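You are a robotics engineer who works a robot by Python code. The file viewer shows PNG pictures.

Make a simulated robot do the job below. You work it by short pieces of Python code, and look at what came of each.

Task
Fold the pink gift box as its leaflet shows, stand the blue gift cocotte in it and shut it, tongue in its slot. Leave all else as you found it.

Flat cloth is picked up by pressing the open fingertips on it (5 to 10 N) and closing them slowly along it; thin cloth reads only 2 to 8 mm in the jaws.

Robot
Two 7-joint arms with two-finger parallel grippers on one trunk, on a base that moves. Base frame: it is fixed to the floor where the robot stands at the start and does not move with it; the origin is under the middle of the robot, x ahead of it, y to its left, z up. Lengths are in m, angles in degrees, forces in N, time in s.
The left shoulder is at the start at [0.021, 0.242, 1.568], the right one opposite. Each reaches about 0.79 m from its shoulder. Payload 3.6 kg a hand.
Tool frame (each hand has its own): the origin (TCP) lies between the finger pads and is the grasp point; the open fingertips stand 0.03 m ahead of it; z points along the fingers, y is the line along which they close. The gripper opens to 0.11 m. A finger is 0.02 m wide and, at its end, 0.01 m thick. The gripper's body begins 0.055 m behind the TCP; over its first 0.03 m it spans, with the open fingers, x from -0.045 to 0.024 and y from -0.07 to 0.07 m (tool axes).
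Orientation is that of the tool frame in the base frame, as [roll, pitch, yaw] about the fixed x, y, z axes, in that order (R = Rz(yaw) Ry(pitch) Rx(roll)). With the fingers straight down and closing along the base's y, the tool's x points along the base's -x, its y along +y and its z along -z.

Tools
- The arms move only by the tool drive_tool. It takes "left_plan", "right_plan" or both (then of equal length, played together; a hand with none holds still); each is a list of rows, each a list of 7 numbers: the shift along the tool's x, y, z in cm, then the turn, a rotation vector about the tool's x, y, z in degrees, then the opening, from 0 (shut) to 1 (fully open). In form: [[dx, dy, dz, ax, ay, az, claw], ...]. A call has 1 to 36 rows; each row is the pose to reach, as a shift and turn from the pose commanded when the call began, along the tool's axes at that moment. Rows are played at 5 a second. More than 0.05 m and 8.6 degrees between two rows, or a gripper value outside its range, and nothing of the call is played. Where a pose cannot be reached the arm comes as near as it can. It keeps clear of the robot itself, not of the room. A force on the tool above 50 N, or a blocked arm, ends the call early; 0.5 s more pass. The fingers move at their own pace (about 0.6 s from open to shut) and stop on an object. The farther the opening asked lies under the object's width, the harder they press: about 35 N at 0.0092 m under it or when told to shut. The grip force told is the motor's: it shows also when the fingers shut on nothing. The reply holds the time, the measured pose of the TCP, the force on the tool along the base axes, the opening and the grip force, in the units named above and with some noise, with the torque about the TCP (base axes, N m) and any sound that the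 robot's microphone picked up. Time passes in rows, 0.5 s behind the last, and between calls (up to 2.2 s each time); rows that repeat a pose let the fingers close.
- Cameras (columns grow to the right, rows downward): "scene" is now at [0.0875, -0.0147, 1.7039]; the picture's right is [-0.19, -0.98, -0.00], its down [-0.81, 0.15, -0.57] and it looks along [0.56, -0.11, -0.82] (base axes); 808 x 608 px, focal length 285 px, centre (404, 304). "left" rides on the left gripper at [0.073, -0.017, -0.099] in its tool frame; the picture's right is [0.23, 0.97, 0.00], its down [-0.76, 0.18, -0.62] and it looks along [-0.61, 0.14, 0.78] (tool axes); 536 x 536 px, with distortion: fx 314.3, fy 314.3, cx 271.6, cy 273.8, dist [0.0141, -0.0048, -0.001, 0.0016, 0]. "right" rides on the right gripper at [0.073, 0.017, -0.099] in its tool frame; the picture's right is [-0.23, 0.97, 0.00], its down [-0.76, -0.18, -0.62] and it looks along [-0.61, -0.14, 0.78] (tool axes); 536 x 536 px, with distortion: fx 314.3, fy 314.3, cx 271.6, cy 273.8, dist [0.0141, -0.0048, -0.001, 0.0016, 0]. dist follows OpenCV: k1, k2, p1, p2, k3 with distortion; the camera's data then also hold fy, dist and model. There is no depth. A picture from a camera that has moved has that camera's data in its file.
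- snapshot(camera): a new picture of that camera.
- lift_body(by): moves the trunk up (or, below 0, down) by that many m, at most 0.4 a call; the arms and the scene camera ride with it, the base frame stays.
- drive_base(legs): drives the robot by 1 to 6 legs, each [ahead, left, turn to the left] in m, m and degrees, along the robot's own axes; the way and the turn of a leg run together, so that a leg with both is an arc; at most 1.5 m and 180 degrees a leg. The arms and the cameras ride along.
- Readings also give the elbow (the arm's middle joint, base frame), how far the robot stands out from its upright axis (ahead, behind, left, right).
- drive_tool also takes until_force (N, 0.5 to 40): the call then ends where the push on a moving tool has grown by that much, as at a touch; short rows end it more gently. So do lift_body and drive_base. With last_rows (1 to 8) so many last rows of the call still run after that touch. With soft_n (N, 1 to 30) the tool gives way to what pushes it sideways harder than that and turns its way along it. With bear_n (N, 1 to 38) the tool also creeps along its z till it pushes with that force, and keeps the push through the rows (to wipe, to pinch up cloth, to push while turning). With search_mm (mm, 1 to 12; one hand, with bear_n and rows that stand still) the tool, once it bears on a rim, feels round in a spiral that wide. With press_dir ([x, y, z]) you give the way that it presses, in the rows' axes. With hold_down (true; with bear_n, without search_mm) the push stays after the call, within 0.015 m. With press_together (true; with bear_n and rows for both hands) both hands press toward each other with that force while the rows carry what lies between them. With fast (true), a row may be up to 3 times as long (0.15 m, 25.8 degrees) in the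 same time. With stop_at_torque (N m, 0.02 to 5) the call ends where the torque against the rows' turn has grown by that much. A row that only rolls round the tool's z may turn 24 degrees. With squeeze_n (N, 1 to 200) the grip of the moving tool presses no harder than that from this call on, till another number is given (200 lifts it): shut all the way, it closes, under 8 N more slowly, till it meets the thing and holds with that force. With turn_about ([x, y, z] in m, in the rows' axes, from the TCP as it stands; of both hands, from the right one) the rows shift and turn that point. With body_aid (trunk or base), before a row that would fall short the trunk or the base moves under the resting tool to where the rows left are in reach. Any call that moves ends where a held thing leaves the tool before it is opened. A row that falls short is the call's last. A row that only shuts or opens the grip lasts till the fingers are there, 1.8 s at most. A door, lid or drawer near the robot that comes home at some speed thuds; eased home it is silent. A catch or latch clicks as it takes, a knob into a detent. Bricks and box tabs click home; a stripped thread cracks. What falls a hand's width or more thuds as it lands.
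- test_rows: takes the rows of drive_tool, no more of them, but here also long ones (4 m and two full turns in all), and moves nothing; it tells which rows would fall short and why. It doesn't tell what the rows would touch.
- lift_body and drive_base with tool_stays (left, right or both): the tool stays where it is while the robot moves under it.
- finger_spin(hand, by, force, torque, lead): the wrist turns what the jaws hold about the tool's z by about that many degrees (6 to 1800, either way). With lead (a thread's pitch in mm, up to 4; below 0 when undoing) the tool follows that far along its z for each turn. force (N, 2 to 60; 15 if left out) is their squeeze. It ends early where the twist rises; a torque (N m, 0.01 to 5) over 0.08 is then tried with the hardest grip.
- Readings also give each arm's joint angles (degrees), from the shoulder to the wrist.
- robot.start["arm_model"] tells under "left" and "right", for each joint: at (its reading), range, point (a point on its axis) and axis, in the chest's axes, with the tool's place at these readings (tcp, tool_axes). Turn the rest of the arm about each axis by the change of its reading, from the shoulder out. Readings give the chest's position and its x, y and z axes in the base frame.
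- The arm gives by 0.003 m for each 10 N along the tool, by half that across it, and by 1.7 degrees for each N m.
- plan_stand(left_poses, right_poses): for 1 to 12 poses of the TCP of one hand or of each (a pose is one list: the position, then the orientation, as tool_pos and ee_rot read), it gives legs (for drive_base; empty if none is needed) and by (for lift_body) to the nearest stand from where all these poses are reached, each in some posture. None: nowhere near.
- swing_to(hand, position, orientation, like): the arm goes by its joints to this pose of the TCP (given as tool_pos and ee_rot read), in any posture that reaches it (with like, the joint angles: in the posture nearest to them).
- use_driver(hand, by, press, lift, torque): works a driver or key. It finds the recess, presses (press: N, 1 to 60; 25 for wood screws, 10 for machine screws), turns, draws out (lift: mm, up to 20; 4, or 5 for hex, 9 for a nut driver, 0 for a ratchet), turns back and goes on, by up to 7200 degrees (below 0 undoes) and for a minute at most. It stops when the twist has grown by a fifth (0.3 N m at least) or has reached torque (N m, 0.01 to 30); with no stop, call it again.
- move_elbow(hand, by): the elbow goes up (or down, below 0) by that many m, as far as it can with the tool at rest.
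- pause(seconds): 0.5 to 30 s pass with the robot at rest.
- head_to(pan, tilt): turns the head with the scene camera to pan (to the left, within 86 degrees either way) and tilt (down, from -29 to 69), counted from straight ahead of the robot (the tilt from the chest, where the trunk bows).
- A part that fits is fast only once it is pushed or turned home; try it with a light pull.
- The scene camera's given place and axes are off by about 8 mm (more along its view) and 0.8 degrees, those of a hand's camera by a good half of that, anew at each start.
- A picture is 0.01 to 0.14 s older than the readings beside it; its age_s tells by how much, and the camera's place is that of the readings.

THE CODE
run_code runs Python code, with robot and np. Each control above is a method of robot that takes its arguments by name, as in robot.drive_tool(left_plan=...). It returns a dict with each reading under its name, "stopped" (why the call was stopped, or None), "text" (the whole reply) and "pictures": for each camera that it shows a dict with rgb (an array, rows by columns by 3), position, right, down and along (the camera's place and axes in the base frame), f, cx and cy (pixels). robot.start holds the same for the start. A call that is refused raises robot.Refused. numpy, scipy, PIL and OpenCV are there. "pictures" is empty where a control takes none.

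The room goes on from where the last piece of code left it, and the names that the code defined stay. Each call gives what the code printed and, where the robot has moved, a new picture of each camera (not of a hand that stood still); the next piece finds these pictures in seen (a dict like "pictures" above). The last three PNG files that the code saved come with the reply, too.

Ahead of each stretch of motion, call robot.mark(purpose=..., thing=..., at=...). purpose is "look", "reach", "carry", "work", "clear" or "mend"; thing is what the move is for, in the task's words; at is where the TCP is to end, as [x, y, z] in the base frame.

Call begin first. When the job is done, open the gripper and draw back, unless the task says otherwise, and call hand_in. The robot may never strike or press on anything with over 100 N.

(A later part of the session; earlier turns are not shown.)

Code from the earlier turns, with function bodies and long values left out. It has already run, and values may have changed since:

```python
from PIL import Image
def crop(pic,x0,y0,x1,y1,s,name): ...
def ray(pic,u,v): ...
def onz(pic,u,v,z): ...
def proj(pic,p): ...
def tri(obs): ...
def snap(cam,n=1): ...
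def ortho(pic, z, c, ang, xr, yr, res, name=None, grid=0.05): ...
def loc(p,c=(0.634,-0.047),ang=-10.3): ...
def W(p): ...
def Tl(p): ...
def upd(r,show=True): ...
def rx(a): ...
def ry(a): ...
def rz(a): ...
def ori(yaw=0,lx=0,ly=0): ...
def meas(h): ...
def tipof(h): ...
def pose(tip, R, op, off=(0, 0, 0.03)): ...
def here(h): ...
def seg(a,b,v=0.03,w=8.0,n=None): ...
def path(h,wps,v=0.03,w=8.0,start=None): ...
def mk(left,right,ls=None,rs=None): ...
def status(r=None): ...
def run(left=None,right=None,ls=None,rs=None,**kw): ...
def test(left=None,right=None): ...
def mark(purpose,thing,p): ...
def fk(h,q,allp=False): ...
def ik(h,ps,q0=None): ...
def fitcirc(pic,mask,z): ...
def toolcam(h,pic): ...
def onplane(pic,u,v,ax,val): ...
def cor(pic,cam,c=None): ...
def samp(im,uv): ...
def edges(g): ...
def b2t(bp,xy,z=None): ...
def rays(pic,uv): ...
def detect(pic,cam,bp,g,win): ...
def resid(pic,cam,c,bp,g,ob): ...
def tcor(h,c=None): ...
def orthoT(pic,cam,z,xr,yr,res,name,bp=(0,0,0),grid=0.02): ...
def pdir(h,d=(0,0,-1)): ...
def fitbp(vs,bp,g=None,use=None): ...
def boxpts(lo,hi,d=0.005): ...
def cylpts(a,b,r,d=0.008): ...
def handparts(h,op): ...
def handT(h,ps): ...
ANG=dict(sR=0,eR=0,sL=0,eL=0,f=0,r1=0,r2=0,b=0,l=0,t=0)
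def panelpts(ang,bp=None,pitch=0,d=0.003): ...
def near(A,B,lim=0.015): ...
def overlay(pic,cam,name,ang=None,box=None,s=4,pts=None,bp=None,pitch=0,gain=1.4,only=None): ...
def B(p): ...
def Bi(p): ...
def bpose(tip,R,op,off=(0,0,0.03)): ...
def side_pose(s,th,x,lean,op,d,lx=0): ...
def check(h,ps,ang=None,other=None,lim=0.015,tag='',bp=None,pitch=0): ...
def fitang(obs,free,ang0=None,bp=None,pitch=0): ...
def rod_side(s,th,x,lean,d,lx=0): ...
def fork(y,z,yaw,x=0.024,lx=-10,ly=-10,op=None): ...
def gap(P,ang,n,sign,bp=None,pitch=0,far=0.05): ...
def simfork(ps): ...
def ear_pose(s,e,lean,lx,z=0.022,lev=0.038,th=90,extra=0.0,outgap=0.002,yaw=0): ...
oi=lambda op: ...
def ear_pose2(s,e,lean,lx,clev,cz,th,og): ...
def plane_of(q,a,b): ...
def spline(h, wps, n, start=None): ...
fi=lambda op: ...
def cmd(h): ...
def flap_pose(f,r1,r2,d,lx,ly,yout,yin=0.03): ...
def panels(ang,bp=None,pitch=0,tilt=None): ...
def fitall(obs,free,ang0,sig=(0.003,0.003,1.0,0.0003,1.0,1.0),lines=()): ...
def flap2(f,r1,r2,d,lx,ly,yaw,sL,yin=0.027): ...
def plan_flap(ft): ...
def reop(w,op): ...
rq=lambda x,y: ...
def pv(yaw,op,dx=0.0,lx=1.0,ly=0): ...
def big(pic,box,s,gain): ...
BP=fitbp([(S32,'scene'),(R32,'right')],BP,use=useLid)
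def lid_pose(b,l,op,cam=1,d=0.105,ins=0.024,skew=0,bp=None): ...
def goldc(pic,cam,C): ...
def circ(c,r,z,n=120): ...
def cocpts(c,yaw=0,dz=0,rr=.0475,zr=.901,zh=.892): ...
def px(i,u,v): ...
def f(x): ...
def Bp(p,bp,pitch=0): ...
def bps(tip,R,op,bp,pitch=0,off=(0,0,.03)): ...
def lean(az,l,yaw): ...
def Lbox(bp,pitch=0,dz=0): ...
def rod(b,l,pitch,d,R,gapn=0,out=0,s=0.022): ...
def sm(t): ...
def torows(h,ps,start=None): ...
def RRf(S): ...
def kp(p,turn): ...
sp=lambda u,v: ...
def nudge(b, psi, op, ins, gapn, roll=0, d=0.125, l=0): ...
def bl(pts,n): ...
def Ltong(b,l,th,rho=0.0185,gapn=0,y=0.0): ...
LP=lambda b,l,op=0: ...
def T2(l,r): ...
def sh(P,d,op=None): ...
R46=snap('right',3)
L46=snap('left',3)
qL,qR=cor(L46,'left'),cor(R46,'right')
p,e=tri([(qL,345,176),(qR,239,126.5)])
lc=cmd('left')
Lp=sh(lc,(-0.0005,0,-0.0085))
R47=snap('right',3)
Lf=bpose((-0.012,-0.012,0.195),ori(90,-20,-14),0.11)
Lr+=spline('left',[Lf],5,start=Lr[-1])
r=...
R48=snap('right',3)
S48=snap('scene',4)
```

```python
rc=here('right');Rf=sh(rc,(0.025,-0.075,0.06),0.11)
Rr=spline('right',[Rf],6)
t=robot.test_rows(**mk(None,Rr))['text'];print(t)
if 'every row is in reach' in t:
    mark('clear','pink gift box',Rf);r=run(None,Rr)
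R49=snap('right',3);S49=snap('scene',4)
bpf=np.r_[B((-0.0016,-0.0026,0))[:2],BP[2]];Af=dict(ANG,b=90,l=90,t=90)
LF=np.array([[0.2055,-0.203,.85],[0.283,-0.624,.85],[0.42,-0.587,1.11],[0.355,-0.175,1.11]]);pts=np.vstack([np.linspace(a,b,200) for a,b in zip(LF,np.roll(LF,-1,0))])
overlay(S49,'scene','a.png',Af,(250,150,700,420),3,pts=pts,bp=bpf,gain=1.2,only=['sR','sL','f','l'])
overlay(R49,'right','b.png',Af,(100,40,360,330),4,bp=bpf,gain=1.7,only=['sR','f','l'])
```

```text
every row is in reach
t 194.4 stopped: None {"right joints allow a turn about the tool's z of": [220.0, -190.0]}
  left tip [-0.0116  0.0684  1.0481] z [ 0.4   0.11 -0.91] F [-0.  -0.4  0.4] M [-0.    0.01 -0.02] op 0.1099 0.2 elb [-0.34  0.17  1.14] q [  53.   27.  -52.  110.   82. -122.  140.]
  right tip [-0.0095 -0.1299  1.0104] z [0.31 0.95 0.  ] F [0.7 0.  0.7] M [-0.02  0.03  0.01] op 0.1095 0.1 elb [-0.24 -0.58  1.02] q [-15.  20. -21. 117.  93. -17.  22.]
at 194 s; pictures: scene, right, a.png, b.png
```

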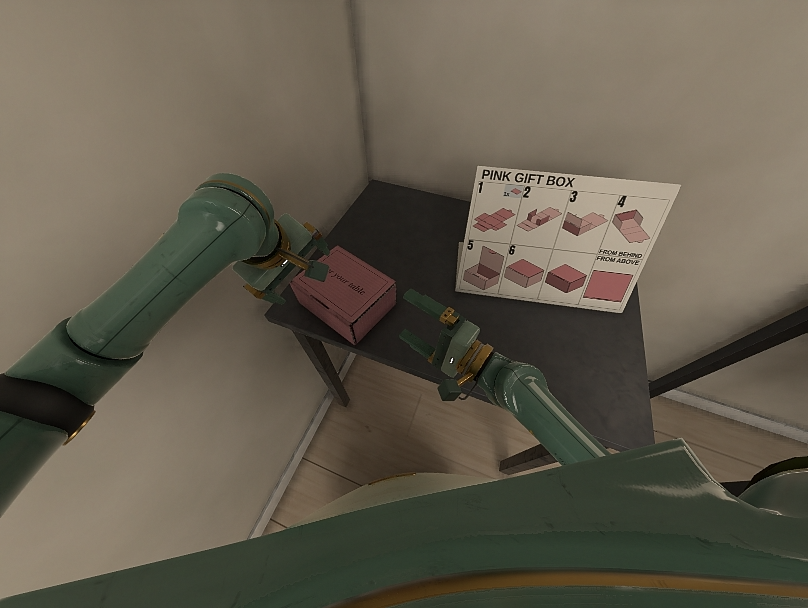

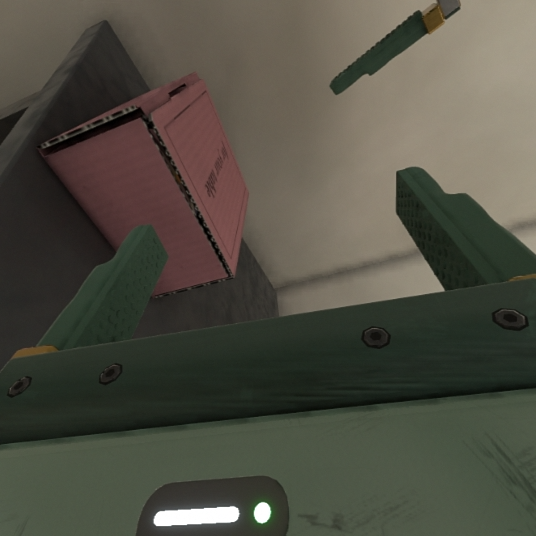

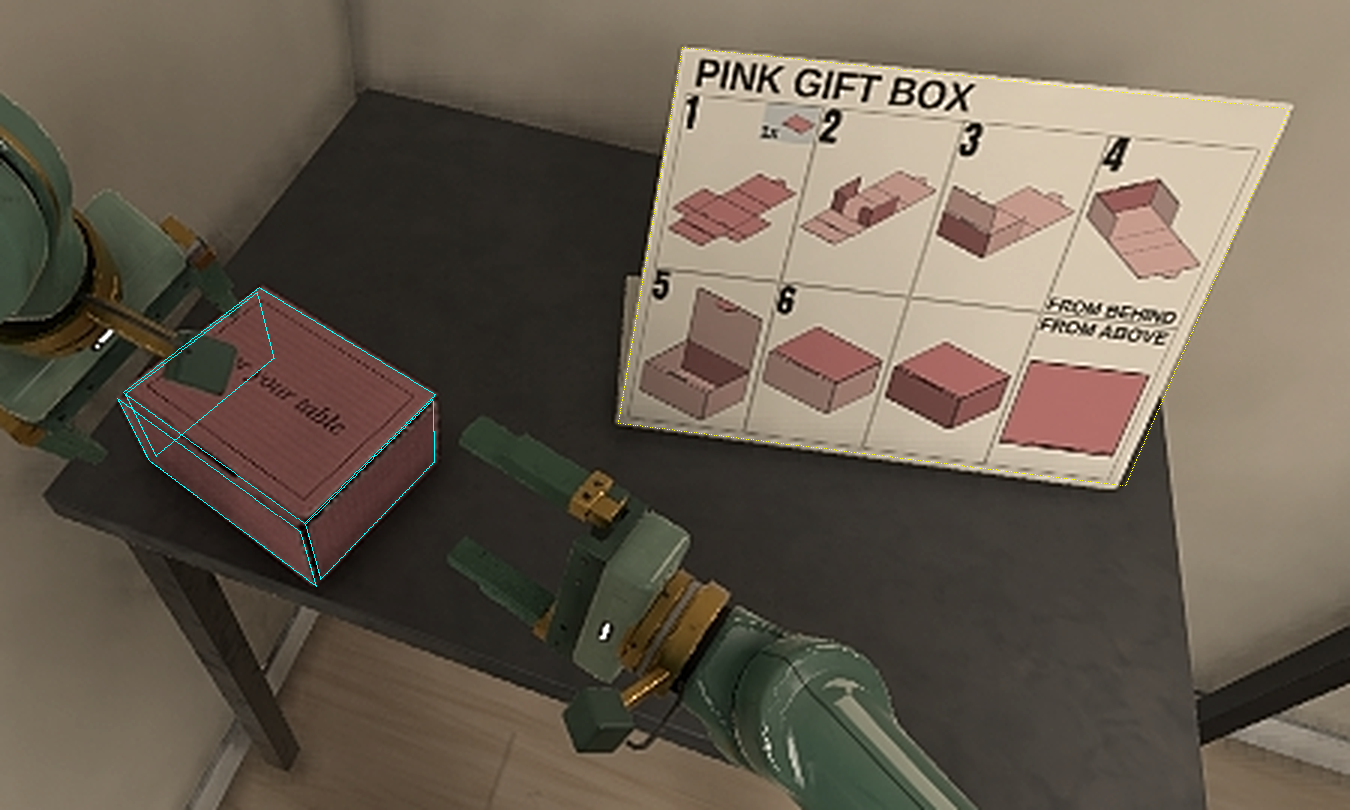

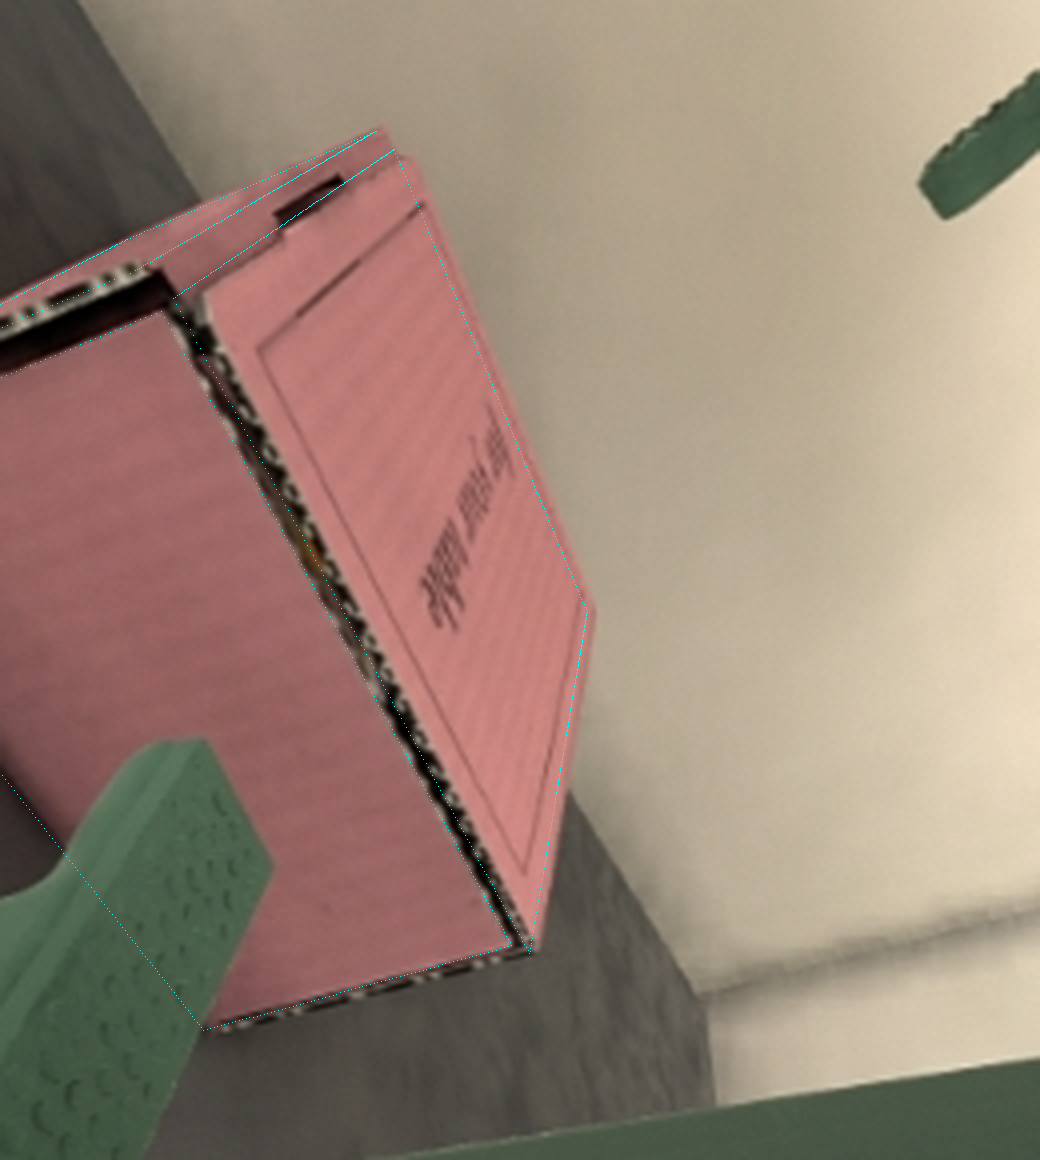

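Request:
hand_in()

```text
Handed in.
```

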